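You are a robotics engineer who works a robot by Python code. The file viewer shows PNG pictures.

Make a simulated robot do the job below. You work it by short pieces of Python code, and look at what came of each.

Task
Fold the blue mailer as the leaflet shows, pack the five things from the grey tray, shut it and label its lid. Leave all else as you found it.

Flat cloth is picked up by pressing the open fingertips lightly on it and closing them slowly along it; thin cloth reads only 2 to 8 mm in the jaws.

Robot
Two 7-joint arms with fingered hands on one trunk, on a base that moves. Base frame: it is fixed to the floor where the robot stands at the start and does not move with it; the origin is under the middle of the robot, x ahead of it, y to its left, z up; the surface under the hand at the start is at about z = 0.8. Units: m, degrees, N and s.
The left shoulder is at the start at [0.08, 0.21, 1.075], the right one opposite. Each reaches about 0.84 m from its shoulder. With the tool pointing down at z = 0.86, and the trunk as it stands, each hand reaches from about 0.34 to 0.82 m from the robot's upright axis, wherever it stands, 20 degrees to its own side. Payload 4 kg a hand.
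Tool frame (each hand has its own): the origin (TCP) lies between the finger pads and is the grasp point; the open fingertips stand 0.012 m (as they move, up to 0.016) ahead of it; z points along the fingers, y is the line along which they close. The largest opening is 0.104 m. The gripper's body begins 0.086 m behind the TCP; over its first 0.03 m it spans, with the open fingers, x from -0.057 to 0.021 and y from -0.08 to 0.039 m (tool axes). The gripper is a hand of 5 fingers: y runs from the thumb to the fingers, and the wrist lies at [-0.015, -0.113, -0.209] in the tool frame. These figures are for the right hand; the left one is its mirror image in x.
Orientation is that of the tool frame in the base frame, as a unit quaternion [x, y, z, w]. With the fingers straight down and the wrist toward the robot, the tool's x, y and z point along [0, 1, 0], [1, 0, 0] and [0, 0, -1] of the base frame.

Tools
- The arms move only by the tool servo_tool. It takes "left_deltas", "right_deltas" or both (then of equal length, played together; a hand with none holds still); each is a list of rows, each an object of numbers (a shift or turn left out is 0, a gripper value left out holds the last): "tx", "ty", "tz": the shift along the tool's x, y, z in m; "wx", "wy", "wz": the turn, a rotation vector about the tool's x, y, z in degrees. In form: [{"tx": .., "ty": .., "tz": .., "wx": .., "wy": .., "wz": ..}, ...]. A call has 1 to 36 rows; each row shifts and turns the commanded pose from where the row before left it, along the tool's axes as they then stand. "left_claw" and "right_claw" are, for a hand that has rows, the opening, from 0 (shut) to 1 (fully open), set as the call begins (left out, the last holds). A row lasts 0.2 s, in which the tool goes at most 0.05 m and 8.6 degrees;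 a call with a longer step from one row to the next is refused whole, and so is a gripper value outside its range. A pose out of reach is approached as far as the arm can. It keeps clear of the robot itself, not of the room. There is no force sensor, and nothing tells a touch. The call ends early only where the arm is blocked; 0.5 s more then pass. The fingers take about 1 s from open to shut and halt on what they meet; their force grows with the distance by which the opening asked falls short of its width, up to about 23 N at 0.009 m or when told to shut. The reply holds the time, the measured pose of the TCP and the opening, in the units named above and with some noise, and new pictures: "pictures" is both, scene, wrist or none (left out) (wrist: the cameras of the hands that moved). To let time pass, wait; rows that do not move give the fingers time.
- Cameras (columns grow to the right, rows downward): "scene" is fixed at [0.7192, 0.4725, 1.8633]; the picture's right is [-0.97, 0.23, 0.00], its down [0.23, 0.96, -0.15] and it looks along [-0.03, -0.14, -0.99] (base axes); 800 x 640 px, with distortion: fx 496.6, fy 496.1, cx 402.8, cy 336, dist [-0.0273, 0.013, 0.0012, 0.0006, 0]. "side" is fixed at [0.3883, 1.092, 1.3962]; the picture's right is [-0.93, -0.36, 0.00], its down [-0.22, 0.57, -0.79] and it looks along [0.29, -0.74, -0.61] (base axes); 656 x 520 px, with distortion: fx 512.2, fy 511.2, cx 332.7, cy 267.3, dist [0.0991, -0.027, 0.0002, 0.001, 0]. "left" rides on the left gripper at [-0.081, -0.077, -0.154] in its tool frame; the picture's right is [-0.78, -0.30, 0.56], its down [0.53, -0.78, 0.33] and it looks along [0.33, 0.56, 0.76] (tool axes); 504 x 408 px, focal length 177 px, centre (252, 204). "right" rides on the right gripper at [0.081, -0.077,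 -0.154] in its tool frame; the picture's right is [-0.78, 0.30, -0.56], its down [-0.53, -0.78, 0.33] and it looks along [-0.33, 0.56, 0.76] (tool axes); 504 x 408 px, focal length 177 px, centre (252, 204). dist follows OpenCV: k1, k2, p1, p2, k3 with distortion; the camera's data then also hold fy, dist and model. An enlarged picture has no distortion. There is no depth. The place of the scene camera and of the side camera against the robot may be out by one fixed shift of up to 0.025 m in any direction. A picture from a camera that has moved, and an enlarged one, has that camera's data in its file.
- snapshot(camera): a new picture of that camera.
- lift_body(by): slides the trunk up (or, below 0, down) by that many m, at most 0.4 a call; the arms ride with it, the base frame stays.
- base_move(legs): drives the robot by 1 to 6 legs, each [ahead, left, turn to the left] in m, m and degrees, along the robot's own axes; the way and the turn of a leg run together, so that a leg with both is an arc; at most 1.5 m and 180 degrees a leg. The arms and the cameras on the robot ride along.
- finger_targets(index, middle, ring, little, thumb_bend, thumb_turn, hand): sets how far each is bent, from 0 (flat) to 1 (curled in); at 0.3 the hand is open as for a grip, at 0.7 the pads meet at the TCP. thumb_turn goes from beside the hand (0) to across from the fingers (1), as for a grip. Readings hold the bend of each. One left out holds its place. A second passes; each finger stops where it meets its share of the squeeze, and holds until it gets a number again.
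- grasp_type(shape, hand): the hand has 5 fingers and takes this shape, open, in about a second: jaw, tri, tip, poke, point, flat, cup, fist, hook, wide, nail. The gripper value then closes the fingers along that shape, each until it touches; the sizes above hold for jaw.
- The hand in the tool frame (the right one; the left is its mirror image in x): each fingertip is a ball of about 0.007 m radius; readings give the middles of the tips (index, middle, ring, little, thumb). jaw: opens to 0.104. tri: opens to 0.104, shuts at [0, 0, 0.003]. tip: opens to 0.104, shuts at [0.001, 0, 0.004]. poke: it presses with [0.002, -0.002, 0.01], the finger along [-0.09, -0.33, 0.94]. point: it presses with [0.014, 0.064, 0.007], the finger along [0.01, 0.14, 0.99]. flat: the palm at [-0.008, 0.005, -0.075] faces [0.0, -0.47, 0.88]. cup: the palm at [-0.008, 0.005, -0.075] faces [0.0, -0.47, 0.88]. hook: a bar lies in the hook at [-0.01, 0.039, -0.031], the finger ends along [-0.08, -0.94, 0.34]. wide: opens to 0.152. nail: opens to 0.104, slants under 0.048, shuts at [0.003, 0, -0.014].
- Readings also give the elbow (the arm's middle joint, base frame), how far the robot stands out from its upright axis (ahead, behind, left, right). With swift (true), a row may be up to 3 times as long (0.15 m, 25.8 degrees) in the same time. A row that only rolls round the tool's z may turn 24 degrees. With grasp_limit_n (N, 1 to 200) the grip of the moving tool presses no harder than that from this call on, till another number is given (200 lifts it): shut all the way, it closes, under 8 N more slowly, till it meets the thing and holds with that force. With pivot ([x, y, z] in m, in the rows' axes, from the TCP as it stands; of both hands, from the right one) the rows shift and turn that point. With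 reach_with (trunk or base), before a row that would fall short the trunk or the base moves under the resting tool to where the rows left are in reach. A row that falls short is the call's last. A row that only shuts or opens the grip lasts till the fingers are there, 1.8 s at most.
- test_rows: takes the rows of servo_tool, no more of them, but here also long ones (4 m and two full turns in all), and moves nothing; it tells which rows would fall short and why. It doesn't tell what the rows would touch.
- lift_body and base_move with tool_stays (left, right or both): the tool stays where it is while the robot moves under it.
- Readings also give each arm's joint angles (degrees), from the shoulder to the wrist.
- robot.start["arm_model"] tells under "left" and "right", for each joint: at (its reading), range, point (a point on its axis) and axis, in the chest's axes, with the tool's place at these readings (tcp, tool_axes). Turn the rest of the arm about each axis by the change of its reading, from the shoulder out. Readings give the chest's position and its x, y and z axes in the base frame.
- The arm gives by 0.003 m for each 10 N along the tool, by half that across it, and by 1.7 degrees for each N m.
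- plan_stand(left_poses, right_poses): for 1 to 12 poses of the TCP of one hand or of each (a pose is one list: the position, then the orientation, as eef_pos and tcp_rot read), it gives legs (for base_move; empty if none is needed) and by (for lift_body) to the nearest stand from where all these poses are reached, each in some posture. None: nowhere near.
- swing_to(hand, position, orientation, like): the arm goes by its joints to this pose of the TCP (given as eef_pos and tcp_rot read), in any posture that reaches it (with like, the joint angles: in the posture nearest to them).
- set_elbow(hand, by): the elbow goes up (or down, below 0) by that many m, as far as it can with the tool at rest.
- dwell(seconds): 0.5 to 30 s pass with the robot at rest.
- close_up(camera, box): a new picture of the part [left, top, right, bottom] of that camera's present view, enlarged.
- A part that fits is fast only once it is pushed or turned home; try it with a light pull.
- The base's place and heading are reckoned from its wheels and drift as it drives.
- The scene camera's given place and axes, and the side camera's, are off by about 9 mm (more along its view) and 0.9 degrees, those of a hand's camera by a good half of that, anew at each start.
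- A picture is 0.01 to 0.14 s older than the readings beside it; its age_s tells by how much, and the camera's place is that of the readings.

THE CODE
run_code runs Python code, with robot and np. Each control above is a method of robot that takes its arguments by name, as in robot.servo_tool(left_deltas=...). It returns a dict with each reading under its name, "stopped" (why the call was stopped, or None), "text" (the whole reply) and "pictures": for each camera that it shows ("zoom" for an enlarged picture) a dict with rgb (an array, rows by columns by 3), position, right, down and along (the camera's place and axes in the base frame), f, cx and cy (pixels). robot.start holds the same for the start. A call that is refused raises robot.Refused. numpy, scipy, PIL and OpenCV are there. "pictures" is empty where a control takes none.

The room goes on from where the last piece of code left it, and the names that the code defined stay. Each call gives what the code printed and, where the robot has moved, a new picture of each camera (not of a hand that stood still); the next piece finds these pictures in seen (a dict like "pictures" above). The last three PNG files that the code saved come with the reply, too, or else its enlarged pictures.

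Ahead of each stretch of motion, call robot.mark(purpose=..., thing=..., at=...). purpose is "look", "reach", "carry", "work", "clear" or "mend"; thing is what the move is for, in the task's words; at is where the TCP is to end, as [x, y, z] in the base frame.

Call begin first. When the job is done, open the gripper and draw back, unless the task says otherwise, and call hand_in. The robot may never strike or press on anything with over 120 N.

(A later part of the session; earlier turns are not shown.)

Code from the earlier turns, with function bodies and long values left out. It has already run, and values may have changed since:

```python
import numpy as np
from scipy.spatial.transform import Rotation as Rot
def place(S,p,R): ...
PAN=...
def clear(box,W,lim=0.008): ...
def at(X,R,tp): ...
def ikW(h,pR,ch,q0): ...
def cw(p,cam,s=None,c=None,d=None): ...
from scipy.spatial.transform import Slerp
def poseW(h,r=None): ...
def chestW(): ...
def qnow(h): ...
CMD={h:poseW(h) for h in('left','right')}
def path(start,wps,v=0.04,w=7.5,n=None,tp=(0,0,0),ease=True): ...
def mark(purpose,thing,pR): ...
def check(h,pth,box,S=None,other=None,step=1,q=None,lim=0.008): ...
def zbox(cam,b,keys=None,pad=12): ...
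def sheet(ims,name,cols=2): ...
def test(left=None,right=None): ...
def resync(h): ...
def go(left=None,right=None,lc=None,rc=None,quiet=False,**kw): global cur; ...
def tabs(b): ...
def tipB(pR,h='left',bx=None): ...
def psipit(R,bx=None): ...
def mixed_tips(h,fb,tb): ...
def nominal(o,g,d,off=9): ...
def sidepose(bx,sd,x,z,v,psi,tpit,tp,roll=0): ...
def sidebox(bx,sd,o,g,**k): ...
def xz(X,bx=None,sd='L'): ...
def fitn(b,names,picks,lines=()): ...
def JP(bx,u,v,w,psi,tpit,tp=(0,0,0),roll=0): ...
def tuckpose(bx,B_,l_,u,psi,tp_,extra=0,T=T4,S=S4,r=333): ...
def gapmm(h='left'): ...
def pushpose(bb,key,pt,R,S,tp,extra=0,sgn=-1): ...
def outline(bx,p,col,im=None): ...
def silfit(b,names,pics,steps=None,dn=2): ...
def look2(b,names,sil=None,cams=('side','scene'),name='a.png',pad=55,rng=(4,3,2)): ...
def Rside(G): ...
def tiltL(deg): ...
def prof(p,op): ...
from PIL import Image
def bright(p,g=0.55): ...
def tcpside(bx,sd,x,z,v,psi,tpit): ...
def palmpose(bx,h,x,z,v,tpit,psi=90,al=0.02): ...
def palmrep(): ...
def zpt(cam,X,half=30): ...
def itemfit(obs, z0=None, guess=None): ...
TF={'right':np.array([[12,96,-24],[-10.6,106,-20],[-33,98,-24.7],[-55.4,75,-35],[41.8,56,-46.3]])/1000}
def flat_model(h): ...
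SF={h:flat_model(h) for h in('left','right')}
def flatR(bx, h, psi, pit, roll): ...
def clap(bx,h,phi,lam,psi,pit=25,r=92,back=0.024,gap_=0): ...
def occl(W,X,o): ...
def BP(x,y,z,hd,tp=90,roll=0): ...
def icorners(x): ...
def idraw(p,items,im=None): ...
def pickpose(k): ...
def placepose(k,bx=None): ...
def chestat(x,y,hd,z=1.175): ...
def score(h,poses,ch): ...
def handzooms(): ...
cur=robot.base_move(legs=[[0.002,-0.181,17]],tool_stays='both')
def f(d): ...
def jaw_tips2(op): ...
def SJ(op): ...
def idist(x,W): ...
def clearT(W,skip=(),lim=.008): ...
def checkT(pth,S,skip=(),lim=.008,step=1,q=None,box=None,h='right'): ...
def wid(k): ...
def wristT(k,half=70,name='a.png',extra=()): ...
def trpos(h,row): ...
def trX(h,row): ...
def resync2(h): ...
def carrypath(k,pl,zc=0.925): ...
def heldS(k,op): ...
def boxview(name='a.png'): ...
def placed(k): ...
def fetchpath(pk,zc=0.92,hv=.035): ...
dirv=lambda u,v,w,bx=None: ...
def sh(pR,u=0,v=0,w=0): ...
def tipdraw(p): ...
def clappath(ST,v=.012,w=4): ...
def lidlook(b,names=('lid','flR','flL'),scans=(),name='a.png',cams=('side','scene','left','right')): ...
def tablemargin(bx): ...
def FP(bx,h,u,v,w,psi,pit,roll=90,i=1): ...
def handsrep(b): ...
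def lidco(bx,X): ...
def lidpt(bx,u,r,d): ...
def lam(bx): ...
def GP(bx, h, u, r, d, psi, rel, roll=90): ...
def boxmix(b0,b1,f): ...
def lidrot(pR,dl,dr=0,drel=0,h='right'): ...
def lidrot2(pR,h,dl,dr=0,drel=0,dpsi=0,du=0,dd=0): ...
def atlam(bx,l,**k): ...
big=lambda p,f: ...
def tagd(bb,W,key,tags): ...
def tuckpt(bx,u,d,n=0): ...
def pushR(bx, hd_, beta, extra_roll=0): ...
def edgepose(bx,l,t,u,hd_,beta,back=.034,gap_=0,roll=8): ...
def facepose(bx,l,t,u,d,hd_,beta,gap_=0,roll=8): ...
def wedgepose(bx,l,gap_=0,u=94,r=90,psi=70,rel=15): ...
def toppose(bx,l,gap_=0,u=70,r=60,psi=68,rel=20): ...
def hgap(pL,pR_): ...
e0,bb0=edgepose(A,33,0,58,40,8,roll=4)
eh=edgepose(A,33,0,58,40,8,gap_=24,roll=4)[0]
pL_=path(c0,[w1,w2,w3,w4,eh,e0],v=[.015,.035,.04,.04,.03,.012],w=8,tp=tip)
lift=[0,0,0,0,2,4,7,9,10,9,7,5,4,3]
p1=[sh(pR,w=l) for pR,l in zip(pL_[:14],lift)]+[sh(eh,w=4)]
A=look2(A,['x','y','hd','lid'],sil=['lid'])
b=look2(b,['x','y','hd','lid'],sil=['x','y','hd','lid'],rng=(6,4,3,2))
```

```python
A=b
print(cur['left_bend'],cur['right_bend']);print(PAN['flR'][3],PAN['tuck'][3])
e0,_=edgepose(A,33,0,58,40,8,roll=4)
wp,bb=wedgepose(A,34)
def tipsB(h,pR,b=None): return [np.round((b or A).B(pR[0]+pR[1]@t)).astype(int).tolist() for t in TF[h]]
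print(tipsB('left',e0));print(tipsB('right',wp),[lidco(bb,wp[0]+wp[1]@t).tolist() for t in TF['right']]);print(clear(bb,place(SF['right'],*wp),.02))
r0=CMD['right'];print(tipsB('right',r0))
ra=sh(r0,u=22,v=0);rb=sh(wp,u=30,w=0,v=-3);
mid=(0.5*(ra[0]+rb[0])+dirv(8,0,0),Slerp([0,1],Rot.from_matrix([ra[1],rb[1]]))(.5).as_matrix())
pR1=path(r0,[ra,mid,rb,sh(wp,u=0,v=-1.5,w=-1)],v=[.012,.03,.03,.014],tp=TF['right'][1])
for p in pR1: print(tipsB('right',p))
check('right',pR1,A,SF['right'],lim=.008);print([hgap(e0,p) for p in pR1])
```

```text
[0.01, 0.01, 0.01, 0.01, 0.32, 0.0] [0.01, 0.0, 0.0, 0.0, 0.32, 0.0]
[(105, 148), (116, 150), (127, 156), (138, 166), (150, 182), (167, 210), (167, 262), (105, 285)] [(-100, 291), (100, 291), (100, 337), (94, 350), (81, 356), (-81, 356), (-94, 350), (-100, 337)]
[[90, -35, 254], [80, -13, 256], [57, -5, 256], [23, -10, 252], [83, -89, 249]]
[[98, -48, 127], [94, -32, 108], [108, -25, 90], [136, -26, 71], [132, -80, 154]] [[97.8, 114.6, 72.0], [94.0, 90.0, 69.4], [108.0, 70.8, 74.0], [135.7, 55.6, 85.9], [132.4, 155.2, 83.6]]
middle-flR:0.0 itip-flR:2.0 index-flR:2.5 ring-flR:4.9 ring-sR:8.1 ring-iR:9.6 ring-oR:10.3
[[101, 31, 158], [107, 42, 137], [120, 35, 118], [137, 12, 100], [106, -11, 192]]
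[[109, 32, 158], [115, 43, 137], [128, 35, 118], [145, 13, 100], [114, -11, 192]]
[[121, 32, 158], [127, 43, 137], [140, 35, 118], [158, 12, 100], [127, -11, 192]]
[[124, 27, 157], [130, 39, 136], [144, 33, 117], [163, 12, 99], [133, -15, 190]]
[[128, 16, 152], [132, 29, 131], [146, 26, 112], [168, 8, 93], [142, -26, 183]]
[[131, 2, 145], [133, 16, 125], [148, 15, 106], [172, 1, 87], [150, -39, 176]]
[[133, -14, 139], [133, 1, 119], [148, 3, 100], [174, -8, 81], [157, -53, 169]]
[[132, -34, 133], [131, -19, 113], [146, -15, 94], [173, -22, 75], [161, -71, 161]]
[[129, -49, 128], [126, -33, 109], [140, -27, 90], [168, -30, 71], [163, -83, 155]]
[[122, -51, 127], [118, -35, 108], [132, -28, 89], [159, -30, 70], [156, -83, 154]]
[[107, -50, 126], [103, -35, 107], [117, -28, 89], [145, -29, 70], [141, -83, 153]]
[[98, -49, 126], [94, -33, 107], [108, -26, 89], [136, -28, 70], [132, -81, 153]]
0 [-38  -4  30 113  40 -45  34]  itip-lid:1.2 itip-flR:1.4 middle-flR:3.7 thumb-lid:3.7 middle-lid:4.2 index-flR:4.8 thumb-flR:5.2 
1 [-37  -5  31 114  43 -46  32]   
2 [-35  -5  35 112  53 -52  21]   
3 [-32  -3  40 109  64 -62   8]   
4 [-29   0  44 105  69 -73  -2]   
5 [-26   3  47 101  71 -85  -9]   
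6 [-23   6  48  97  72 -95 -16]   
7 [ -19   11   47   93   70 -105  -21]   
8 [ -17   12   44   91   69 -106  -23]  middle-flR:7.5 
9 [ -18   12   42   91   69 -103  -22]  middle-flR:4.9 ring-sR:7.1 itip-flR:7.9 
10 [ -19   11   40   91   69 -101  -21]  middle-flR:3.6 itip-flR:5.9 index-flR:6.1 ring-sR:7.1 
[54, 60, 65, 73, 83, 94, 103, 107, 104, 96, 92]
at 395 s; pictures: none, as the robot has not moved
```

```python
wp,bb=wedgepose(A,34,u=91)
ra=sh(r0,u=22,v=0);rb=sh(wp,u=32,w=-1,v=-4);
mid=(0.5*(ra[0]+rb[0])+dirv(8,0,0),Slerp([0,1],Rot.from_matrix([ra[1],rb[1]]))(.5).as_matrix())
pR1=path(r0,[ra,mid,rb,sh(wp,u=0,v=-1.5,w=-1)],v=[.012,.03,.03,.014],tp=TF['right'][1])
pl=path(CMD['left'],[sh(e0,w=-1)],v=.012)
print(len(pl));check('right',pR1[-4:],A,SF['right'],lim=.008)
mark('reach','lid flap of the blue mailer',wp)
go(left=pl,right=[r0]*2+pR1)
A=look2(A,['x','y','hd','lid','tuck'],sil=['x','y','hd','lid']);print(A.x,A.y,A.hd,lam(A));handsrep(A)
```

```text
4
0 [ -20   13   49   91   68 -108  -24]   
1 [ -20   12   47   91   68 -106  -23]  middle-flR:6.9 
2 [ -21   12   45   91   69 -103  -22]  middle-flR:5.3 ring-sR:7.0 itip-flR:7.9 
3 [ -21   12   43   91   69 -101  -22]  middle-flR:3.6 index-flR:5.7 itip-flR:5.7 ring-sR:7.5 little-oR:8.0 
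left tcp [0.6249 0.4877 0.9819] off mm [0.  0.6 2.9] deg 0.5 open 0.0 q [ 40  20 -50 117  51 -64 -28] elbow [0.28 0.71 0.89]
right tcp [0.5654 0.3883 0.881 ] off mm [-2.2  1.3 -2.2] deg 0.3 open 0.096 q [ -25   12   48   91   68 -102  -22] elbow [0.31 0.26 0.88]
x 0.7047 y 0.5178 hd -4.72 F=86.9 B=89.0 lid=31.6 tuck=6.4 eFR=90.0 eBR=90.0 flR=87.0 oR=90.0 sR=90.0 iR=90.0 eFL=90.0 eBL=90.0 flL=86.0 oL=90.0 sL=90.0 iL=90.0 | n [573, 466] unsure: []
0.7047296213050009 0.5178458427034676 -4.721712397876361 30.564577216622297
left [[89, -36, 256], [78, -13, 259], [57, -7, 258], [23, -10, 257], [82, -88, 252]] defl [-0.7, 0.3, 1.0, -1.9, -1.1] itip-tuck:1.2 ring-tuck:3.1 little-tuck:4.0 middle-tuck:5.1
right [[94, -51, 125], [89, -36, 104], [103, -29, 86], [132, -27, 69], [128, -82, 150]] defl [-1.1, 0.7, 0.6, -3.4, -0.5] ring-sR:5.5
at 399 s; pictures: scene, right, left, side, a.png
```

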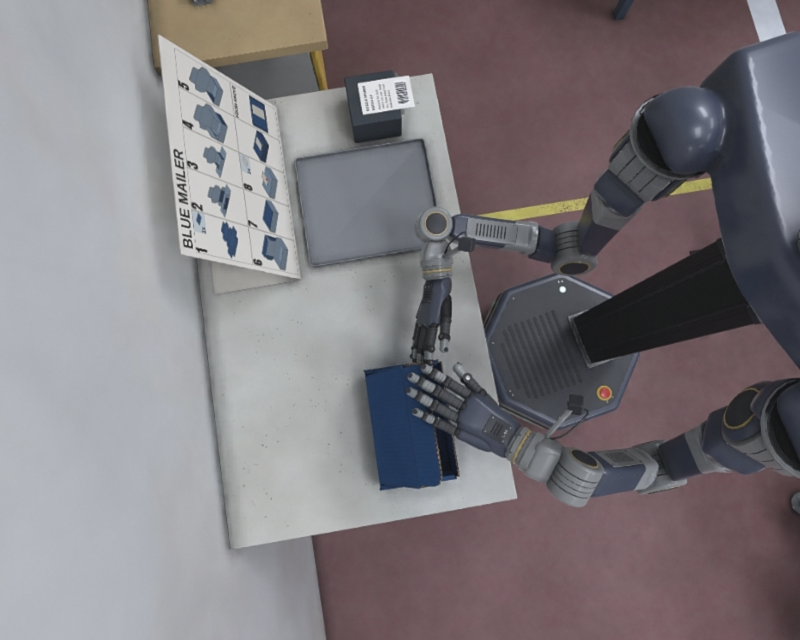

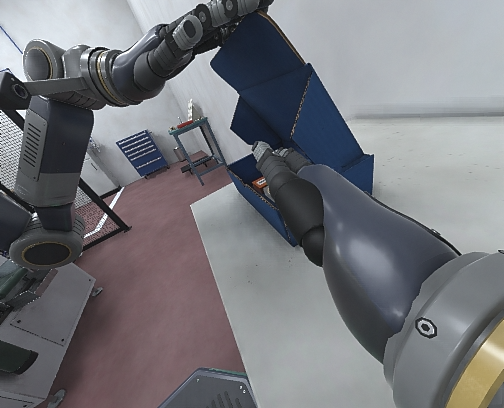

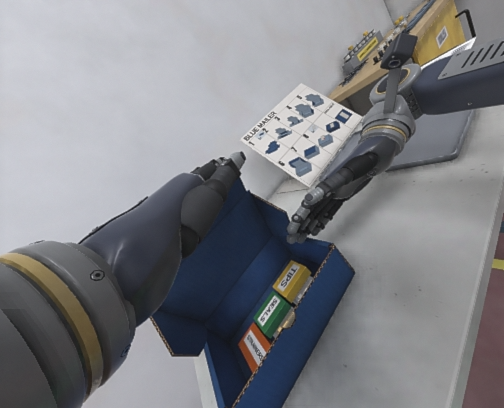

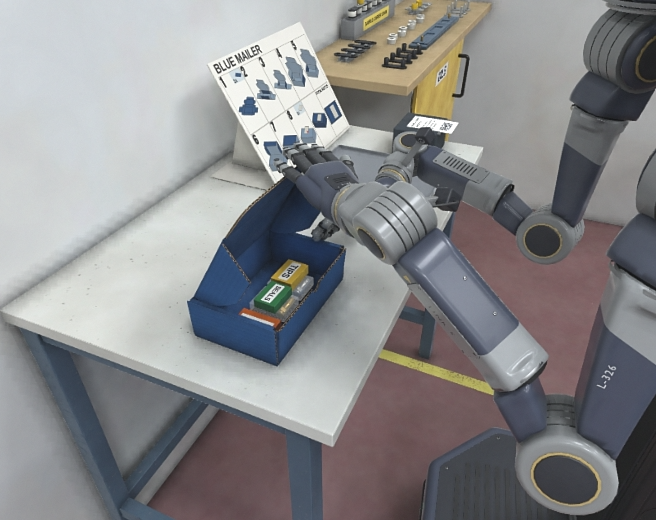

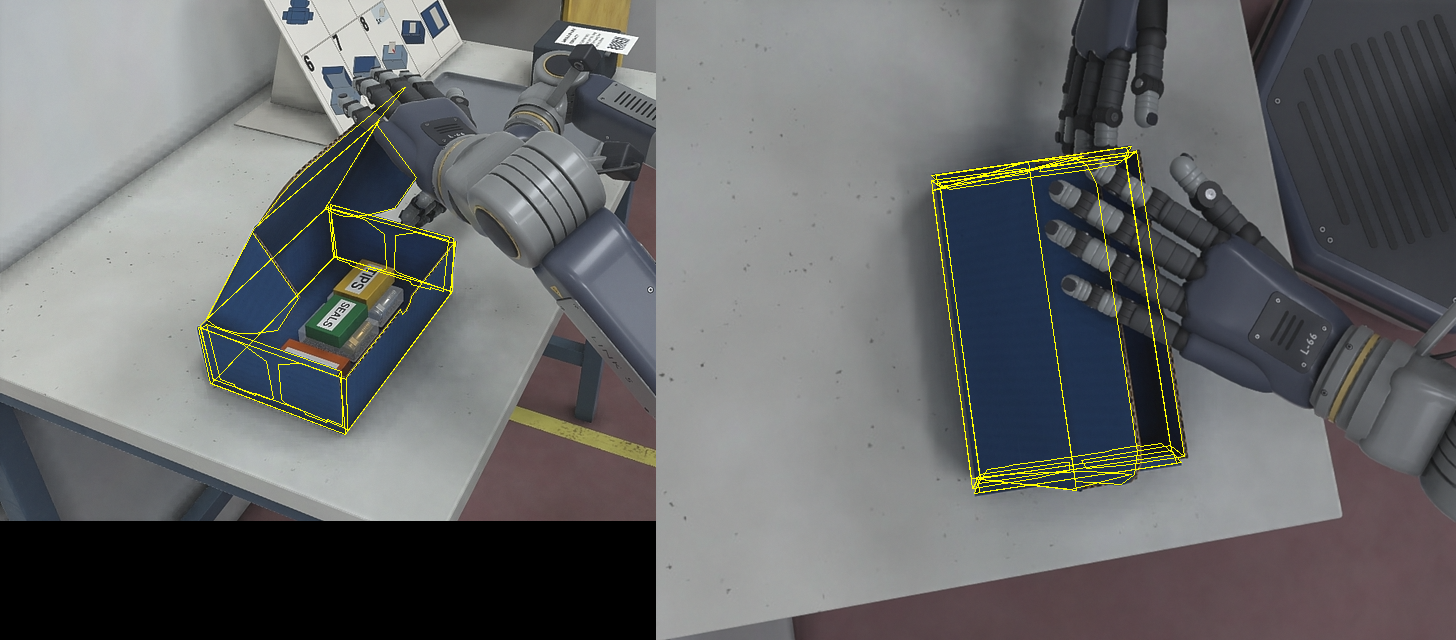

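```python
A=atlam(A,32,tuck=2)
for l in (32,34,36,38,40): print(l,clear(atlam(A,l),place(SF['right'],*poseW('right')),.012))
n_=atlam(A,34).frames()['lid'][0][:,2]
rp=(CMD['right'][0]-n_*.006+dirv(1,0,1),CMD['right'][1]);print(tipsB('right',rp))
K1=[edgepose(A,*a,roll=4) for a in [(36,15,58,40,14),(36,30,56,40,19),(36,48,52,40,22)]]
K2=[facepose(A,*a,roll=4) for a in [(36,66,66,41,40,22),(37,85,62,42,38,16)]]
print(tipsB('left',CMD['left']))
for p,bb in K1+K2:
    print(tipsB('left',p),'edge',np.round(A.B(tuckpt(bb,0,65)))[1:],clear(bb,place(SF['left'],*p),.006),'hgap',hgap(p,rp),'R:',clear(bb,place(SF['right'],*rp),.008))
check('left',[p for p,b in K1+K2],[b for p,b in K1+K2],SF['left']);
```

```text
32 ring-sR:5.5 little-oR:6.5 ring-iR:6.7 ring-oR:7.5 middle-flR:8.2 little-sR:8.6 little-eFR:10.0
34 middle-flR:5.0 ring-sR:5.5 little-oR:6.5 index-flR:6.6 itip-flR:6.6 ring-iR:6.7 ring-oR:7.5
36 middle-flR:1.7 itip-flR:3.2 index-flR:3.3 ring-sR:5.5 little-oR:6.5 ring-iR:6.7 ring-oR:7.5
38 middle-flR:-1.7 itip-flR:0.9 index-flR:1.3 ring-flR:5.0 ring-sR:5.5 little-oR:6.5 ring-iR:6.7
40 middle-flR:-5.1 itip-flR:0.8 index-flR:1.3 ring-flR:2.3 ring-sR:5.5 little-oR:6.5 ring-iR:6.7
[[96, -44, 131], [92, -28, 112], [106, -21, 93], [134, -23, 74], [130, -77, 158]]
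[[90, -35, 253], [80, -13, 255], [57, -5, 255], [23, -10, 251], [83, -89, 248]]
[[90, -57, 237], [80, -35, 242], [57, -28, 242], [23, -32, 238], [83, -111, 226]] edge [-60. 231.] itip-tuck:0.0 ring-tuck:2.2 little-tuck:3.3 middle-tuck:4.3 index-tuck:5.5 hgap 74 R: middle-flR:-8.0 itip-flR:-3.3 index-flR:-2.3 ring-flR:-2.3
[[88, -67, 223], [78, -45, 230], [54, -38, 232], [21, -42, 227], [81, -119, 209]] edge [-68. 216.] itip-tuck:0.0 ring-tuck:3.2 little-tuck:4.3 middle-tuck:5.3 hgap 64 R: middle-flR:-8.0 itip-flR:-3.3 index-flR:-2.3 ring-flR:-2.3
[[84, -73, 205], [73, -52, 213], [50, -45, 215], [17, -48, 210], [77, -124, 188]] edge [-74. 197.] itip-tuck:0.0 ring-tuck:4.4 little-tuck:5.5 hgap 51 R: middle-flR:-8.0 itip-flR:-3.3 index-flR:-2.3 ring-flR:-2.3
[[76, -73, 186], [66, -52, 194], [43, -45, 195], [10, -48, 190], [70, -124, 168]] edge [-73. 176.] little-tuck:0.0 itip-tuck:0.4 middle-tuck:4.0 ring-tuck:4.1 hgap 46 R: middle-flR:-8.0 itip-flR:-3.3 index-flR:-2.3 ring-flR:-2.3
[[73, -75, 171], [62, -54, 177], [39, -47, 178], [6, -52, 173], [68, -128, 159]] edge [-66. 154.] little-tuck:0.0 ring-tuck:1.4 middle-tuck:4.4 hgap 42 R: middle-flR:-8.0 ring-flR:-3.6 itip-flR:-3.1 index-flR:-2.0
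0 [ 47   6 -52 118  53 -61 -45]  itip-tuck:0.0 ring-tuck:2.2 little-tuck:3.3 middle-tuck:4.3 index-tuck:5.5 
1 [ 51  -3 -50 117  58 -60 -61]  itip-tuck:0.0 ring-tuck:3.2 little-tuck:4.3 middle-tuck:5.3 index-tuck:6.1 
2 [ 52  -9 -47 114  63 -61 -74]  itip-tuck:0.0 ring-tuck:4.4 little-tuck:5.5 middle-tuck:6.5 index-tuck:6.8 
3 [ 52 -10 -45 111  66 -62 -80]  little-tuck:0.0 itip-tuck:0.4 middle-tuck:4.0 ring-tuck:4.1 index-tuck:7.6 
4 [ 52 -12 -43 113  60 -64 -73]  little-tuck:0.0 ring-tuck:1.4 middle-tuck:4.4
at 399 s; pictures: none, as the robot has not moved
```

```python
pl=path(CMD['left'],[p for p,b in K1],v=.008,tp=TF['left'][1]);print(len(pl))
pr=path(CMD['right'],[rp],v=.004)
if test(left=pl,right=pr):
    mark('work','tuck of the blue mailer',K1[-1][0])
    go(left=pl,right=pr)
    b=look2(atlam(A,38,tuck=35),['x','y','hd','lid','tuck'],sil=['x','y','hd','lid','tuck']);print(b.x,b.y,b.hd,lam(b));handsrep(b)
```

```text
9
every row is in reach
left tcp [0.605  0.4943 0.9234] off mm [-1.6 -0.5 -0.1] deg 0.6 open 0.0 q [ 50  -8 -45 114  63 -60 -74] elbow [0.18 0.6  0.88]
right tcp [0.5703 0.3857 0.8881] off mm [-2.2  0.1  0.6] deg 0.2 open 0.0001 q [ -24   14   48   90   67 -103  -22] elbow [0.31 0.26 0.88]
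x 0.7207 y 0.5285 hd 3.60 F=86.9 B=89.0 lid=48.9 tuck=11.1 eFR=90.0 eBR=90.0 flR=87.0 oR=90.0 sR=90.0 iR=90.0 eFL=90.0 eBL=90.0 flL=86.0 oL=90.0 sL=90.0 iL=90.0 | n [506, 411] unsure: []
0.7207336874433737 0.5285381026272219 3.6025388148609596 47.92168745690495
left [[83, -104, 205], [76, -81, 212], [55, -71, 213], [21, -71, 214], [67, -152, 189]] defl [-0.7, 0.8, 1.6, -3.8, -1.1] little-tuck:-0.5 ring-tuck:-0.1 middle-tuck:1.3
right [[98, -76, 132], [97, -59, 113], [111, -55, 93], [139, -58, 76], [127, -112, 157]] defl [-0.5, -1.4, 0.6, -3.4, -0.5] ring-flR:3.6
at 401 s; pictures: scene, right, left, side, a.png
```

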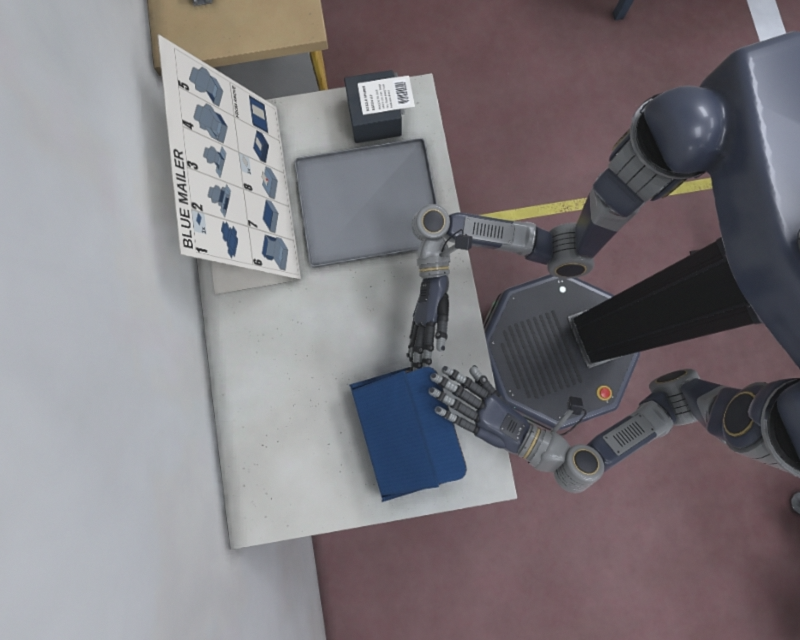

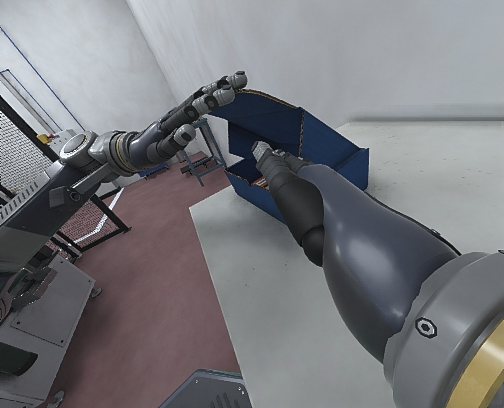

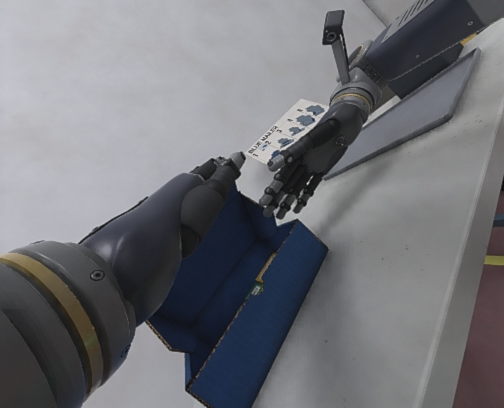

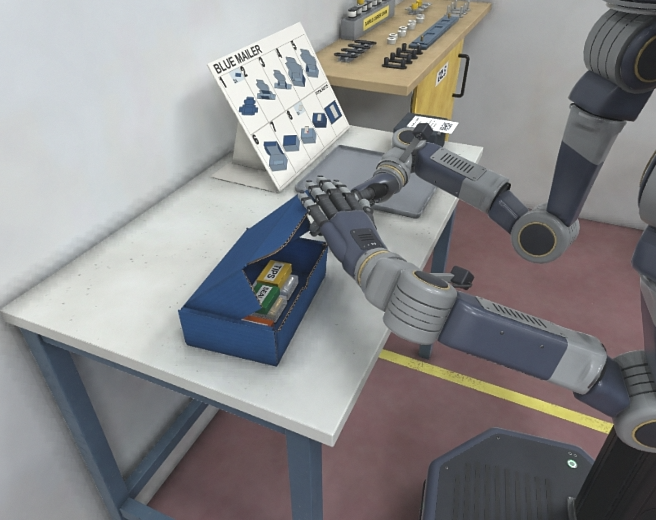

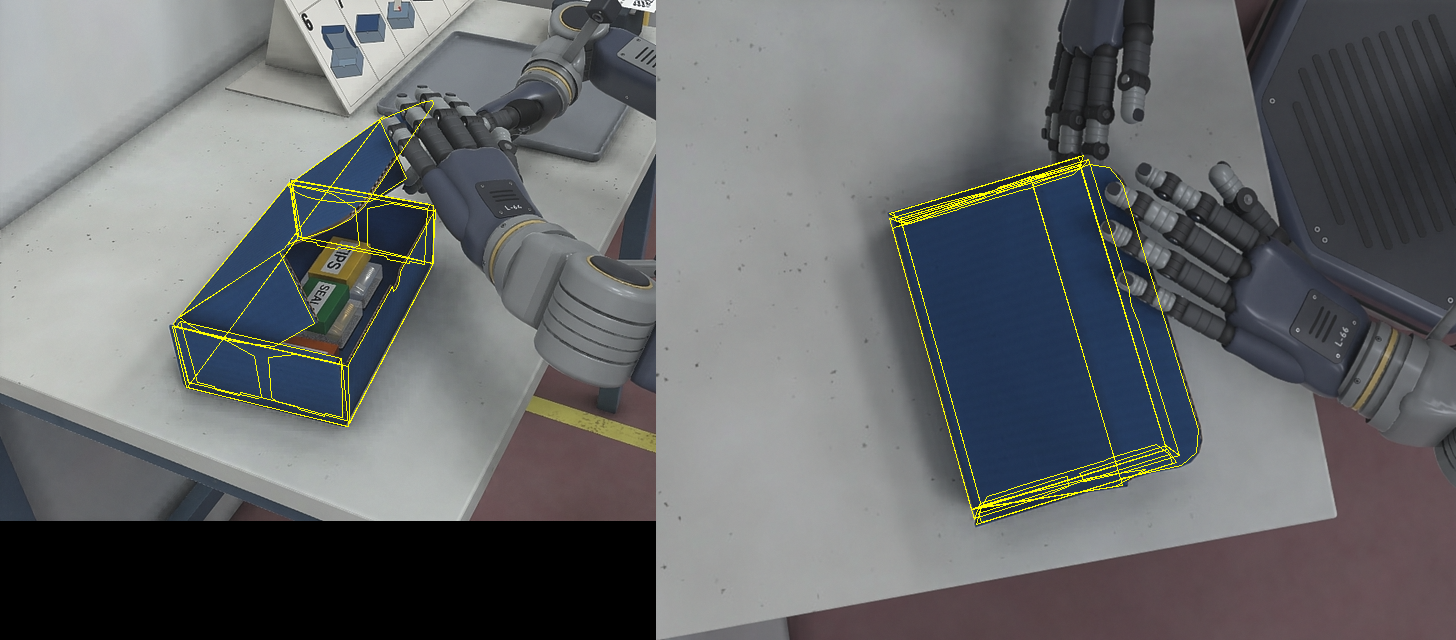

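```python
A=b
pl_=cw(robot.snapshot(camera='left')['pictures']['left'],'left');pr_=cw(robot.snapshot(camera='right')['pictures']['right'],'right')
z1=zbox('right',A,None,pad=20)
sheet([A.draw(z1),z1['rgb']],'a.png')
b54=atlam(A,54,tuck=11)
print('hinge',A.B(lidpt(b54,0,145,0)))
q0=qnow('right');ch=chestW()
for psi in (60,70,80):
  for pit in (-10,0,10):
    for roll in (100,110,120):
        p=at(A.W(82,-49,149.5),flatR(A,'right',psi,pit,roll),TF['right'][0])
        q=q0
        for pp in path(CMD['right'],[p]): q,e=ikW('right',pp,ch,q)
        print(psi,pit,roll,np.round(np.degrees(q)).astype(int),'IK!' if e>.001 else '',tipsB('right',p)[1:],clear(b54,place(SF['right'],*p),.004))
```

```text
hinge [ -0.     -41.0683 157.718 ]
60 -10 100 [ -18   17   39   69   91 -103    0]  [[68, -44, 129], [71, -50, 106], [86, -65, 80], [128, -69, 170]] little-sR:-7.2 little-oR:-5.7 little-iR:-4.8 little-eFR:-2.0 middle-flR:-1.2 ring-flR:0.5 little-F:1.4
60 -10 110 [ -17   16   37   68   96 -102    8]  [[66, -48, 130], [67, -57, 108], [81, -75, 83], [131, -64, 169]] little-oR:-3.9 little-F:-3.7 little-eFR:-2.2 little-sR:-1.7 little-iR:-1.0 itip-tuck:2.1 middle-flR:2.2
60 -10 120 [ -19   14   37   68  102 -100   17]  [[65, -51, 132], [64, -63, 111], [77, -85, 88], [133, -60, 167]] wrist-table:-4.9 itip-tuck:2.1 itip-lid:2.7 little-F:2.8
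60 0 100 [ -17   17   38   78   84 -103   12]  [[71, -46, 127], [78, -54, 105], [97, -71, 83], [125, -67, 179]] little-sR:0.8 middle-flR:1.1 itip-tuck:2.1 little-iR:2.3 little-oR:2.3 itip-lid:2.7 index-tuck:3.2
60 0 110 [ -18   15   38   78   89 -100   20]  [[69, -49, 128], [74, -60, 107], [91, -81, 86], [127, -62, 177]] itip-tuck:2.1 itip-lid:2.7
60 0 120 [-18  13  37  79  94 -97  28]  [[68, -53, 129], [70, -67, 110], [86, -90, 91], [129, -58, 175]] itip-tuck:2.1 itip-lid:2.7
60 10 100 [ -16   18   36   86   77 -104   23]  [[75, -48, 126], [84, -58, 105], [106, -77, 88], [120, -64, 186]] index-tuck:0.9 itip-tuck:0.9 itip-lid:2.7 index-lid:2.9 middle-flR:3.0
60 10 110 [ -17   16   37   86   81 -102   32]  [[73, -51, 126], [80, -64, 107], [100, -86, 91], [122, -60, 185]] index-tuck:1.9 itip-tuck:1.9 itip-lid:2.7 index-lid:3.7
60 10 120 [-17  14  36  87  86 -98  40]  [[71, -54, 128], [76, -70, 110], [94, -95, 96], [125, -56, 182]] itip-tuck:2.1 itip-lid:2.7 index-tuck:2.9
70 -10 100 [  -6   26   30   57   88 -113    0]  [[67, -47, 129], [71, -52, 106], [89, -64, 80], [131, -60, 170]] little-sR:-6.3 little-oR:-5.6 middle-flR:-5.2 little-iR:-4.2 ring-flR:-3.6 little-eFR:-1.2 index-flR:1.3
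70 -10 110 [  -7   24   29   57   93 -112    9]  [[66, -50, 130], [69, -59, 108], [86, -75, 83], [133, -56, 169]] little-sR:-5.8 little-oR:-5.3 little-iR:-3.3 little-F:-1.6 middle-flR:-1.6 little-eFR:-1.0 index-flR:1.2
70 -10 120 [  -7   23   28   57   98 -111   18]  [[65, -54, 132], [67, -66, 111], [83, -85, 88], [134, -51, 167]] wrist-table:-4.9 little-F:0.1 index-flR:1.3 little-oR:1.3 little-eFR:2.0 itip-tuck:2.1 middle-flR:2.2
70 0 100 [  -7   26   30   67   82 -113   10]  [[71, -48, 127], [79, -54, 105], [100, -68, 83], [127, -59, 179]] middle-flR:-2.7 ring-flR:-0.4 little-sR:0.8 index-tuck:2.1 itip-tuck:2.1 little-oR:2.3 index-lid:2.4
70 0 110 [  -6   24   28   67   87 -111   19]  [[70, -52, 128], [76, -62, 107], [96, -79, 86], [129, -54, 177]] middle-flR:1.1 itip-tuck:2.1 index-flR:2.5 itip-lid:2.7 index-tuck:3.1 index-lid:3.4 little-sR:3.6
70 0 120 [  -7   22   28   68   92 -109   29]  [[68, -55, 129], [73, -68, 110], [93, -89, 91], [130, -50, 175]] itip-tuck:2.1 index-flR:2.7 itip-lid:2.7
70 10 100 [  -4   26   25   74   77 -113   20]  [[75, -49, 126], [86, -57, 105], [111, -72, 88], [122, -57, 186]] middle-flR:-0.6 index-tuck:-0.3 itip-tuck:-0.3 index-lid:0.3 itip-lid:0.6 ring-flR:2.5 index-flR:3.4
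70 10 110 [  -5   25   26   75   81 -111   29]  [[73, -53, 126], [83, -64, 107], [106, -83, 91], [124, -52, 185]] index-tuck:0.7 itip-tuck:0.7 index-lid:1.4 itip-lid:1.5 middle-flR:3.3 index-flR:3.5
70 10 120 [  -6   22   27   76   85 -109   39]  [[72, -56, 128], [80, -71, 110], [102, -92, 96], [126, -48, 182]] index-tuck:1.8 itip-tuck:1.8 index-lid:2.4 itip-lid:2.4 index-flR:3.7
80 -10 100 [  13   34   -7   42  103 -114   -4]  [[67, -49, 129], [72, -54, 106], [92, -63, 80], [132, -52, 170]] middle-flR:-8.8 ring-flR:-8.0 little-sR:-6.3 little-oR:-4.8 little-iR:-3.9 index-flR:-3.0 little-eFR:-1.1
80 -10 110 [  13   33   -7   42  107 -114    5]  [[67, -53, 130], [71, -61, 108], [90, -74, 83], [133, -47, 169]] middle-flR:-5.9 little-sR:-5.4 little-oR:-4.6 index-flR:-3.1 little-iR:-3.0 ring-flR:-0.6 little-eFR:0.0
80 -10 120 [  11   31   -4   43  109 -114   16]  [[66, -57, 132], [70, -68, 111], [89, -85, 88], [133, -42, 167]] wrist-table:-4.9 index-flR:-2.9 middle-flR:-2.2 little-oR:-1.5 little-sR:-0.3 little-F:0.9 itip-flR:2.1
80 0 100 [  13   33   -3   53   94 -113    6]  [[71, -50, 127], [79, -55, 105], [103, -65, 83], [128, -51, 179]] middle-flR:-6.5 ring-flR:-4.5 index-flR:-1.6 index-lid:0.5 itip-lid:0.8 little-sR:0.8 index-tuck:0.9
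80 0 110 [  12   32    0   53   97 -113   16]  [[70, -54, 128], [78, -62, 107], [101, -76, 86], [129, -46, 177]] middle-flR:-3.3 index-flR:-1.7 index-lid:1.7 itip-lid:1.7 index-tuck:1.9 itip-tuck:1.9 itip-flR:2.0
80 0 120 [   9   30    4   54   98 -113   26]  [[70, -57, 129], [77, -70, 110], [99, -86, 91], [130, -42, 175]] index-flR:-1.5 middle-flR:0.7 itip-tuck:2.1 itip-flR:2.2 itip-lid:2.7 index-lid:2.8 index-tuck:2.9
80 10 100 [  14   34   -4   61   89 -113   16]  [[75, -51, 126], [87, -56, 105], [114, -67, 88], [122, -50, 186]] middle-flR:-4.7 index-lid:-2.6 index-tuck:-1.8 ring-flR:-1.7 itip-tuck:-1.5 itip-lid:-1.3 index-flR:-0.5
80 10 110 [  12   32    0   61   91 -113   26]  [[74, -54, 126], [86, -64, 107], [112, -78, 91], [124, -45, 185]] index-lid:-1.2 middle-flR:-0.9 index-tuck:-0.6 index-flR:-0.4 itip-lid:-0.4 itip-tuck:-0.4 itip-flR:2.4
80 10 120 [   9   30    5   63   92 -113   36]  [[73, -58, 128], [84, -71, 110], [109, -88, 96], [125, -41, 182]] index-flR:-0.2 index-lid:0.1 index-tuck:0.6 itip-tuck:0.6 itip-lid:0.7 itip-flR:2.5 middle-flR:3.1
at 401 s; pictures: a.png
```

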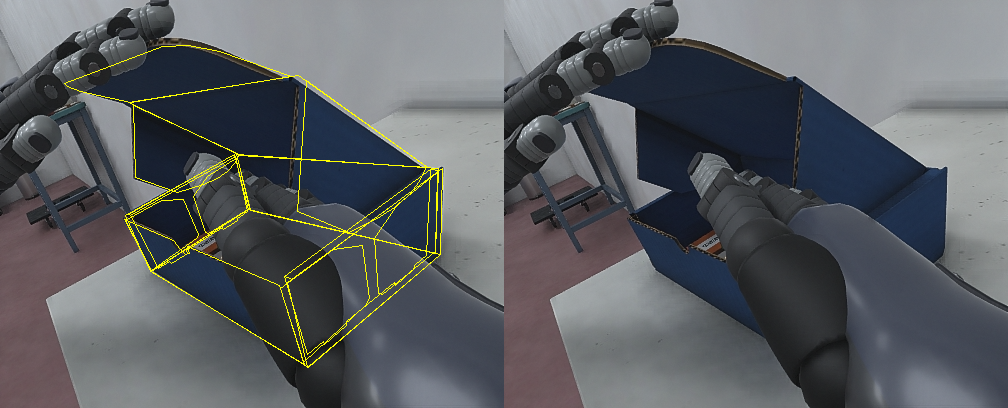

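```python
prop=at(A.W(85,-49.5,149.5),flatR(A,'right',63,-2,114),TF['right'][0])
r0=CMD['right'];print(tipsB('right',r0));print(tipsB('right',prop))
Rm=Slerp([0,1],Rot.from_matrix([r0[1],prop[1]]))(.6).as_matrix()
rm=at(A.W(96,-68,140),Rm,TF['right'][0])
pR2=path(r0,[rm,prop],v=.012,tp=TF['right'][0])
for p in pR2: print(tipsB('right',p))
check('right',pR2,A,SF['right'],lim=.007)
def tipL(v,w,u=60,hd_=46,beta=0,roll=4,b=None):
    b=b or A;return at(b.W(u,v,w),pushR(b,hd_,beta,roll),TF['left'][2])
def touchL(bb,v,u=60,hd_=46,beta=0,roll=4,w0=235):
    p=tipL(v,w0,u,hd_,beta,roll,bb)
    for _ in range(25): p=(p[0]-np.array([0,0,1.])*bb.dist(place(SF['left'],*p))['tuck'].min()*.8,p[1])
    return p
print(tipsB('left',CMD['left']))
KK=[]
for l,t,v,be in [(54,11,-77,4),(55,22,-83,0),(56,36,-87,0),(55,52,-90,2),(54,66,-88,5),(54,78,-84,8)]:
    bb=atlam(A,l,tuck=t);p=touchL(bb,v,beta=be);KK.append((p,bb))
    print(l,t,tipsB('left',p),'edge',np.round(A.B(tuckpt(bb,0,65)))[1:],clear(bb,place(SF['left'],*p),.006),'hgap',hgap(p,prop),'R:',clear(bb,place(SF['right'],*prop),.005))
check('left',[p for p,b in KK],[b for p,b in KK],SF['left'],lim=0);
```

```text
[[98, -74, 131], [97, -58, 112], [111, -53, 93], [139, -58, 74], [128, -111, 158]]
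[[85, -49, 149], [71, -52, 129], [75, -63, 108], [92, -84, 87], [132, -59, 175]]
[[98, -74, 131], [96, -59, 112], [110, -55, 92], [137, -61, 73], [129, -110, 159]]
[[98, -73, 133], [94, -60, 112], [107, -58, 92], [132, -66, 71], [131, -106, 162]]
[[97, -72, 135], [92, -61, 113], [103, -61, 92], [127, -71, 70], [133, -101, 165]]
[[97, -71, 137], [90, -62, 115], [100, -64, 93], [123, -76, 70], [135, -96, 167]]
[[96, -69, 139], [88, -62, 117], [96, -67, 94], [117, -80, 72], [136, -90, 169]]
[[95, -66, 142], [85, -62, 119], [92, -68, 97], [112, -84, 75], [137, -84, 171]]
[[92, -60, 145], [80, -59, 123], [86, -67, 101], [104, -85, 79], [136, -75, 173]]
[[87, -53, 148], [74, -54, 127], [78, -65, 105], [96, -84, 84], [134, -65, 174]]
[[85, -49, 150], [71, -52, 129], [75, -63, 108], [92, -84, 87], [132, -59, 175]]
0 [ -22   14   46   89   68 -104  -19]  ring-flR:4.1 middle-flR:5.1 
1 [ -20   15   45   87   71 -105  -14]  middle-flR:6.7 ring-flR:6.7 
2 [ -19   15   44   85   74 -107   -9]  little-oR:2.8 little-sR:4.3 little-eFR:6.3 
3 [ -18   16   42   82   77 -107   -3]  little-oR:-2.2 little-sR:0.4 little-eFR:1.4 little-F:2.9 little-iR:4.9 
4 [ -16   16   41   80   80 -107    2]  little-eFR:-2.6 little-oR:-2.5 little-F:-2.2 little-sR:1.1 little-iR:3.3 
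5 [ -16   16   40   79   83 -107    8]  little-F:-2.2 little-eFR:0.2 little-oR:1.2 little-sR:4.5 little-iR:4.8 
6 [ -15   16   38   76   86 -106   13]  little-F:1.1 little-oR:3.1 little-eFR:3.4 little-sR:5.9 little-iR:6.6 
7 [ -15   17   37   74   90 -105   19]  little-F:4.2 little-oR:5.3 little-eFR:6.4 little-sR:7.0 
8 [ -14   17   35   73   92 -104   21]  middle-flR:5.4 little-F:6.0 little-oR:6.7 
[[82, -101, 205], [75, -79, 213], [53, -68, 215], [20, -67, 210], [68, -151, 188]]
54 11 [[90, -110, 189], [82, -87, 191], [60, -77, 190], [26, -78, 187], [78, -164, 189]] edge [-100.  185.] ring-tuck:-0.0 middle-tuck:0.5 little-tuck:1.2 hgap 41 R: itip-tuck:2.3 itip-lid:3.1 middle-flR:4.7 index-flR:5.0 index-tuck:5.0 itip-flR:5.0
55 22 [[90, -116, 179], [82, -93, 179], [60, -83, 178], [26, -84, 174], [78, -170, 182]] edge [-106.  170.] little-tuck:-0.0 middle-tuck:2.5 ring-tuck:3.4 hgap 36 R: itip-tuck:-1.1 itip-lid:0.6 index-tuck:1.4 index-lid:3.2 index-flR:4.3 itip-flR:4.3 middle-flR:4.5
56 36 [[90, -120, 166], [82, -97, 165], [60, -87, 164], [26, -88, 161], [78, -174, 169]] edge [-109.  151.] little-tuck:0.0 ring-tuck:3.2 middle-tuck:4.7 hgap 33 R: itip-tuck:-4.8 index-tuck:-2.7 itip-lid:-1.7 index-lid:0.7 index-flR:3.6 itip-flR:3.6 middle-flR:4.2
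55 52 [[90, -123, 154], [82, -100, 154], [60, -90, 153], [26, -91, 150], [78, -177, 155]] edge [-105.  137.] little-tuck:0.0 ring-tuck:2.8 hgap 32 R: itip-tuck:-4.8 index-tuck:-3.4 itip-lid:0.6 index-lid:3.2 index-flR:4.3 itip-flR:4.3 middle-flR:4.5
54 66 [[90, -121, 142], [82, -98, 144], [60, -88, 143], [26, -89, 140], [78, -175, 140]] edge [-97. 125.] little-tuck:0.0 ring-tuck:2.3 hgap 26 R: itip-tuck:-5.8 index-tuck:-4.9 itip-lid:3.1 middle-flR:4.7 index-flR:5.0 itip-flR:5.0
54 78 [[90, -117, 130], [82, -94, 133], [60, -84, 133], [26, -85, 130], [78, -170, 126]] edge [-89. 114.] little-tuck:0.0 ring-tuck:1.9 hgap 20 R: itip-tuck:-7.8 index-tuck:-7.4 itip-lid:3.1 middle-tuck:3.8 middle-flR:4.7 index-flR:5.0 itip-flR:5.0
0 [ 47  -5 -49 122  44 -70 -44]  ring-tuck:-0.0 
1 [ 47  -5 -49 123  43 -73 -40]  little-tuck:-0.0 
2 [ 47  -9 -47 122  43 -73 -45]   
3 [ 47 -13 -44 120  44 -71 -53]   
4 [ 47 -16 -42 118  47 -67 -61]   
5 [ 46 -17 -40 114  51 -64 -68]
at 401 s; pictures: none, as the robot has not moved
```

```python
prop=at(A.W(85,-49.5,150),flatR(A,'right',63,0,114),TF['right'][0])
Rm=Slerp([0,1],Rot.from_matrix([r0[1],prop[1]]))([.25,.8]).as_matrix()
pR2=path(r0,[at(A.W(102,-74,146),Rm[0],TF['right'][0]),at(A.W(96,-62,153),Rm[1],TF['right'][0]),prop],v=.012,tp=TF['right'][0])
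for p in pR2: print(tipsB('right',p),hgap(CMD['left'],p))
check('right',pR2,A,SF['right'],lim=.007)
for hd_,ro in((40,8),(40,10)):
  KK=[]
  for l,t,v,be in [(54,11,-76,4),(55,22,-82,0),(56,36,-86,0),(55,52,-89,0),(54,66,-87,2),(54,78,-83,4)]:
    bb=atlam(A,l,tuck=t);p=touchL(bb,v,u=60,beta=be,hd_=hd_,roll=ro);KK.append((p,bb))
    print(l,t,tipsB('left',p),'edge',np.round(A.B(tuckpt(bb,0,65)))[1:],clear(bb,place(SF['left'],*p),.006),'hgap',hgap(p,prop))
  check('left',[p for p,b in KK],[b for p,b in KK],SF['left'],lim=-1);
  pl=path(CMD['left'],[p for p,b in KK],v=.008,tp=TF['left'][2]);print(len(pl));test(left=pl)
print([j['range'] for j in robot.start['arm_model']['left']['joints']] if 'joints' in robot.start['arm_model']['left'] else robot.start['arm_model']['left'])
```

```text
[[100, -74, 135], [97, -59, 116], [112, -55, 96], [138, -61, 77], [130, -110, 164]] 49
[[102, -74, 144], [98, -61, 123], [111, -59, 102], [136, -67, 82], [134, -106, 173]] 46
[[102, -74, 147], [97, -63, 125], [108, -63, 104], [133, -73, 83], [137, -102, 178]] 46
[[101, -72, 150], [95, -63, 127], [105, -66, 105], [128, -78, 84], [139, -97, 181]] 46
[[100, -69, 152], [92, -63, 129], [101, -68, 107], [122, -82, 85], [140, -91, 183]] 47
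[[98, -66, 153], [88, -62, 130], [96, -69, 108], [116, -85, 86], [140, -84, 183]] 49
[[96, -62, 153], [85, -60, 131], [91, -69, 109], [110, -87, 88], [139, -76, 182]] 52
[[89, -54, 151], [77, -55, 130], [82, -66, 109], [100, -86, 88], [135, -65, 179]] 54
[[85, -49, 150], [72, -52, 129], [76, -64, 108], [94, -85, 88], [132, -59, 177]] 55
0 [ -22   15   46   90   68 -105  -18]  ring-flR:1.3 middle-flR:6.3 
1 [ -20   15   45   89   71 -107  -12]  ring-flR:0.9 
2 [ -18   16   43   87   74 -108   -6]  ring-flR:4.3 
3 [ -17   16   42   85   77 -108    0]   
4 [ -16   16   40   83   80 -108    6]  little-oR:6.9 
5 [ -15   16   39   82   83 -107   11]   
6 [ -14   16   38   80   86 -107   17]   
7 [ -14   17   36   77   89 -105   22]   
8 [ -14   17   35   75   90 -103   24]  middle-flR:6.2 
54 11 [[93, -106, 194], [83, -83, 194], [60, -76, 192], [27, -81, 187], [86, -160, 196]] edge [-100.  185.] little-tuck:0.0 ring-tuck:1.2 middle-tuck:4.1 hgap 41
55 22 [[93, -112, 184], [83, -89, 182], [60, -82, 180], [27, -87, 175], [86, -166, 189]] edge [-106.  170.] little-tuck:0.0 ring-tuck:5.4 hgap 36
56 36 [[93, -116, 170], [83, -93, 168], [60, -86, 165], [27, -91, 161], [86, -170, 175]] edge [-109.  151.] little-tuck:-0.0 ring-tuck:4.6 hgap 32
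55 52 [[93, -119, 158], [83, -96, 157], [60, -89, 154], [27, -94, 149], [86, -173, 164]] edge [-105.  137.] little-tuck:-0.0 ring-tuck:3.1 hgap 32
54 66 [[93, -117, 147], [83, -94, 146], [60, -87, 143], [27, -92, 138], [86, -171, 150]] edge [-97. 125.] little-tuck:0.0 ring-tuck:1.8 hgap 25
54 78 [[93, -113, 135], [83, -90, 135], [60, -83, 132], [27, -88, 127], [86, -167, 136]] edge [-89. 114.] little-tuck:0.0 ring-tuck:0.6 hgap 19
0 [ 47 -10 -52 125  37 -66 -37]   
1 [ 47  -9 -52 125  36 -70 -33]   
2 [ 47 -14 -49 124  36 -69 -39]   
3 [ 46 -16 -47 123  37 -68 -43]   
4 [ 45 -19 -44 121  40 -65 -49]   
5 [ 44 -20 -42 118  43 -61 -55]   
12
every row is in reach
54 11 [[93, -106, 197], [83, -83, 195], [60, -76, 192], [27, -81, 186], [86, -160, 199]] edge [-100.  185.] little-tuck:0.0 ring-tuck:1.9 middle-tuck:5.5 hgap 41
55 22 [[93, -112, 187], [83, -89, 184], [60, -82, 180], [27, -87, 175], [86, -166, 193]] edge [-106.  170.] little-tuck:-0.0 hgap 37
56 36 [[93, -116, 172], [83, -93, 170], [60, -86, 166], [27, -91, 161], [86, -170, 179]] edge [-109.  151.] little-tuck:0.0 ring-tuck:5.4 hgap 33
55 52 [[93, -119, 161], [83, -96, 158], [60, -89, 155], [27, -94, 149], [86, -173, 167]] edge [-105.  137.] little-tuck:-0.0 ring-tuck:3.8 hgap 32
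54 66 [[93, -117, 149], [83, -94, 147], [60, -87, 144], [27, -92, 138], [86, -171, 153]] edge [-97. 125.] little-tuck:0.0 ring-tuck:2.4 hgap 26
54 78 [[93, -113, 137], [83, -90, 136], [60, -83, 133], [27, -88, 127], [86, -167, 140]] edge [-89. 114.] little-tuck:0.0 ring-tuck:1.1 hgap 19
0 [ 48  -9 -52 125  38 -67 -35]   
1 [ 47  -9 -52 125  37 -70 -31]   
2 [ 47 -13 -49 124  37 -70 -37]   
3 [ 46 -16 -47 123  38 -69 -41]   
4 [ 45 -18 -44 121  40 -66 -47]   
5 [ 45 -19 -42 118  43 -62 -53]   
12
every row is in reach
{'at': [-74.36, -66.5, 136.04, 123.3, 87.17, -103.65, 5.8], 'range': [[-107.0, 107.0], [-66.0, 124.0], [-147.0, 147.0], [2.0, 147.0], [-164.0, 164.0], [-115.0, 115.0], [-172.0, 172.0]], 'point': [[0.0779, 0.208, 0.0706], [0.078, 0.2082, 0.0006], [0.0558, 0.2877, -0.0352], [-0.0077, 0.464, -0.132], [0.0502, 0.4347, -0.0585], [0.1784, 0.4146, 0.0989], [0.2207, 0.4147, 0.0431]], 'axis': [[-0.0019, -0.0017, 1.0], [-0.963, -0.2696, -0.0022], [0.2465, -0.8838, 0.3977], [0.7689, -0.0714, -0.6353], [-0.6284, 0.0987, -0.7716], [-0.0797, -0.9949, -0.0624], [-0.6037, -0.0017, 0.7972]], 'slides': [False, False, False, False, False, False, False], 'tcp': [0.2924, 0.4, -0.1101], 'tool_axes': [[-0.0008, 1.0, 0.0014], [1.0, 0.0008, 0.0024], [0.0024, 0.0014, -1.0]]}
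at 401 s; pictures: scene, side
```

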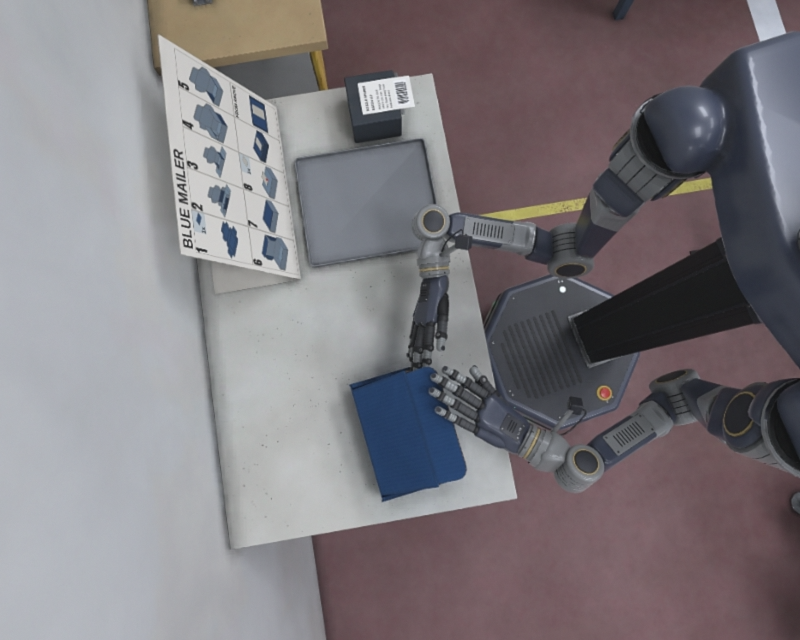

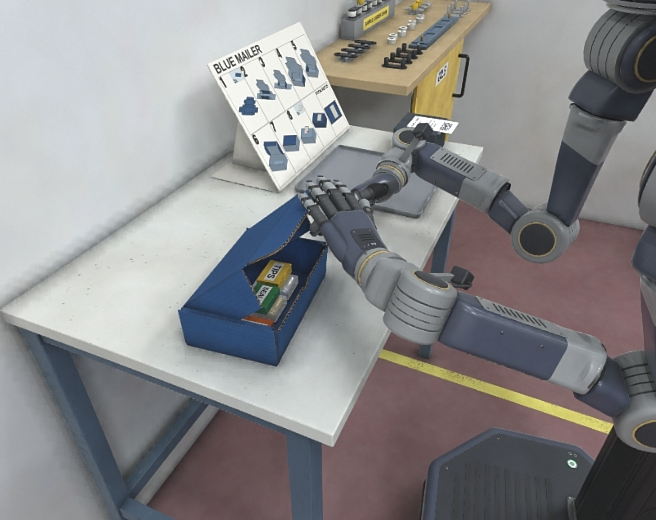

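```python
pR2=path(r0,[at(A.W(103,-80,145),Rm[0],TF['right'][0]),at(A.W(96,-64,153),Rm[1],TF['right'][0]),prop],v=.012,tp=TF['right'][0])
check('right',pR2,A,SF['right'],lim=.007)
if test(right=pR2):
    mark('mend','tuck of the blue mailer',prop)
    go(right=pR2)
    b=look2(A,['x','y','hd','lid','tuck'],sil=['x','y','hd','lid','tuck']);print(b.x,b.y,b.hd,lam(b));handsrep(b)
    z1=zbox('left',b,None,pad=20);z2=zbox('right',b,None,pad=20);sheet([b.draw(z1,Image.fromarray(tipdraw(z1))),z1['rgb'],b.draw(z2,Image.fromarray(tipdraw(z2))),z2['rgb']],'b.png')
```

```text
0 [ -22   14   46   90   68 -104  -18]  ring-flR:3.2 
1 [ -20   14   45   90   71 -107  -12]  ring-flR:6.5 
2 [ -19   15   44   88   74 -108   -5]   
3 [ -17   15   42   86   77 -108    0]   
4 [ -16   15   41   84   80 -108    6]   
5 [ -15   16   39   82   83 -107   12]   
6 [ -14   16   38   80   86 -106   17]   
7 [ -14   17   36   77   89 -105   22]   
8 [ -14   17   35   75   90 -103   24]  middle-flR:6.2 
every row is in reach
right tcp [0.5871 0.3988 0.9653] off mm [-0.3 -0.3 -0.5] deg 0.2 open 0.0001 q [ -23   19   49   76   86 -107   24] elbow [0.33 0.27 0.89]
x 0.7212 y 0.5285 hd 3.64 F=86.9 B=89.0 lid=49.6 tuck=10.1 eFR=90.0 eBR=90.0 flR=87.0 oR=90.0 sR=90.0 iR=90.0 eFL=90.0 eBL=90.0 flL=86.0 oL=90.0 sL=90.0 iL=90.0 | n [458, 414] unsure: []
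0.7211693587669296 0.528499464200168 3.6399595549471213 48.570996220409995
left [[84, -102, 205], [77, -78, 212], [55, -69, 213], [21, -68, 210], [68, -150, 188]] defl [-0.7, 0.6, 1.3, -0.9, -1.1] little-tuck:-0.2 ring-tuck:-0.2 middle-tuck:1.3
right [[85, -50, 149], [70, -53, 128], [76, -66, 107], [94, -83, 87], [131, -59, 174]] defl [-0.5, 0.4, 0.6, -3.4, -0.5]
at 403 s; pictures: scene, right, side, a.png, b.png
```

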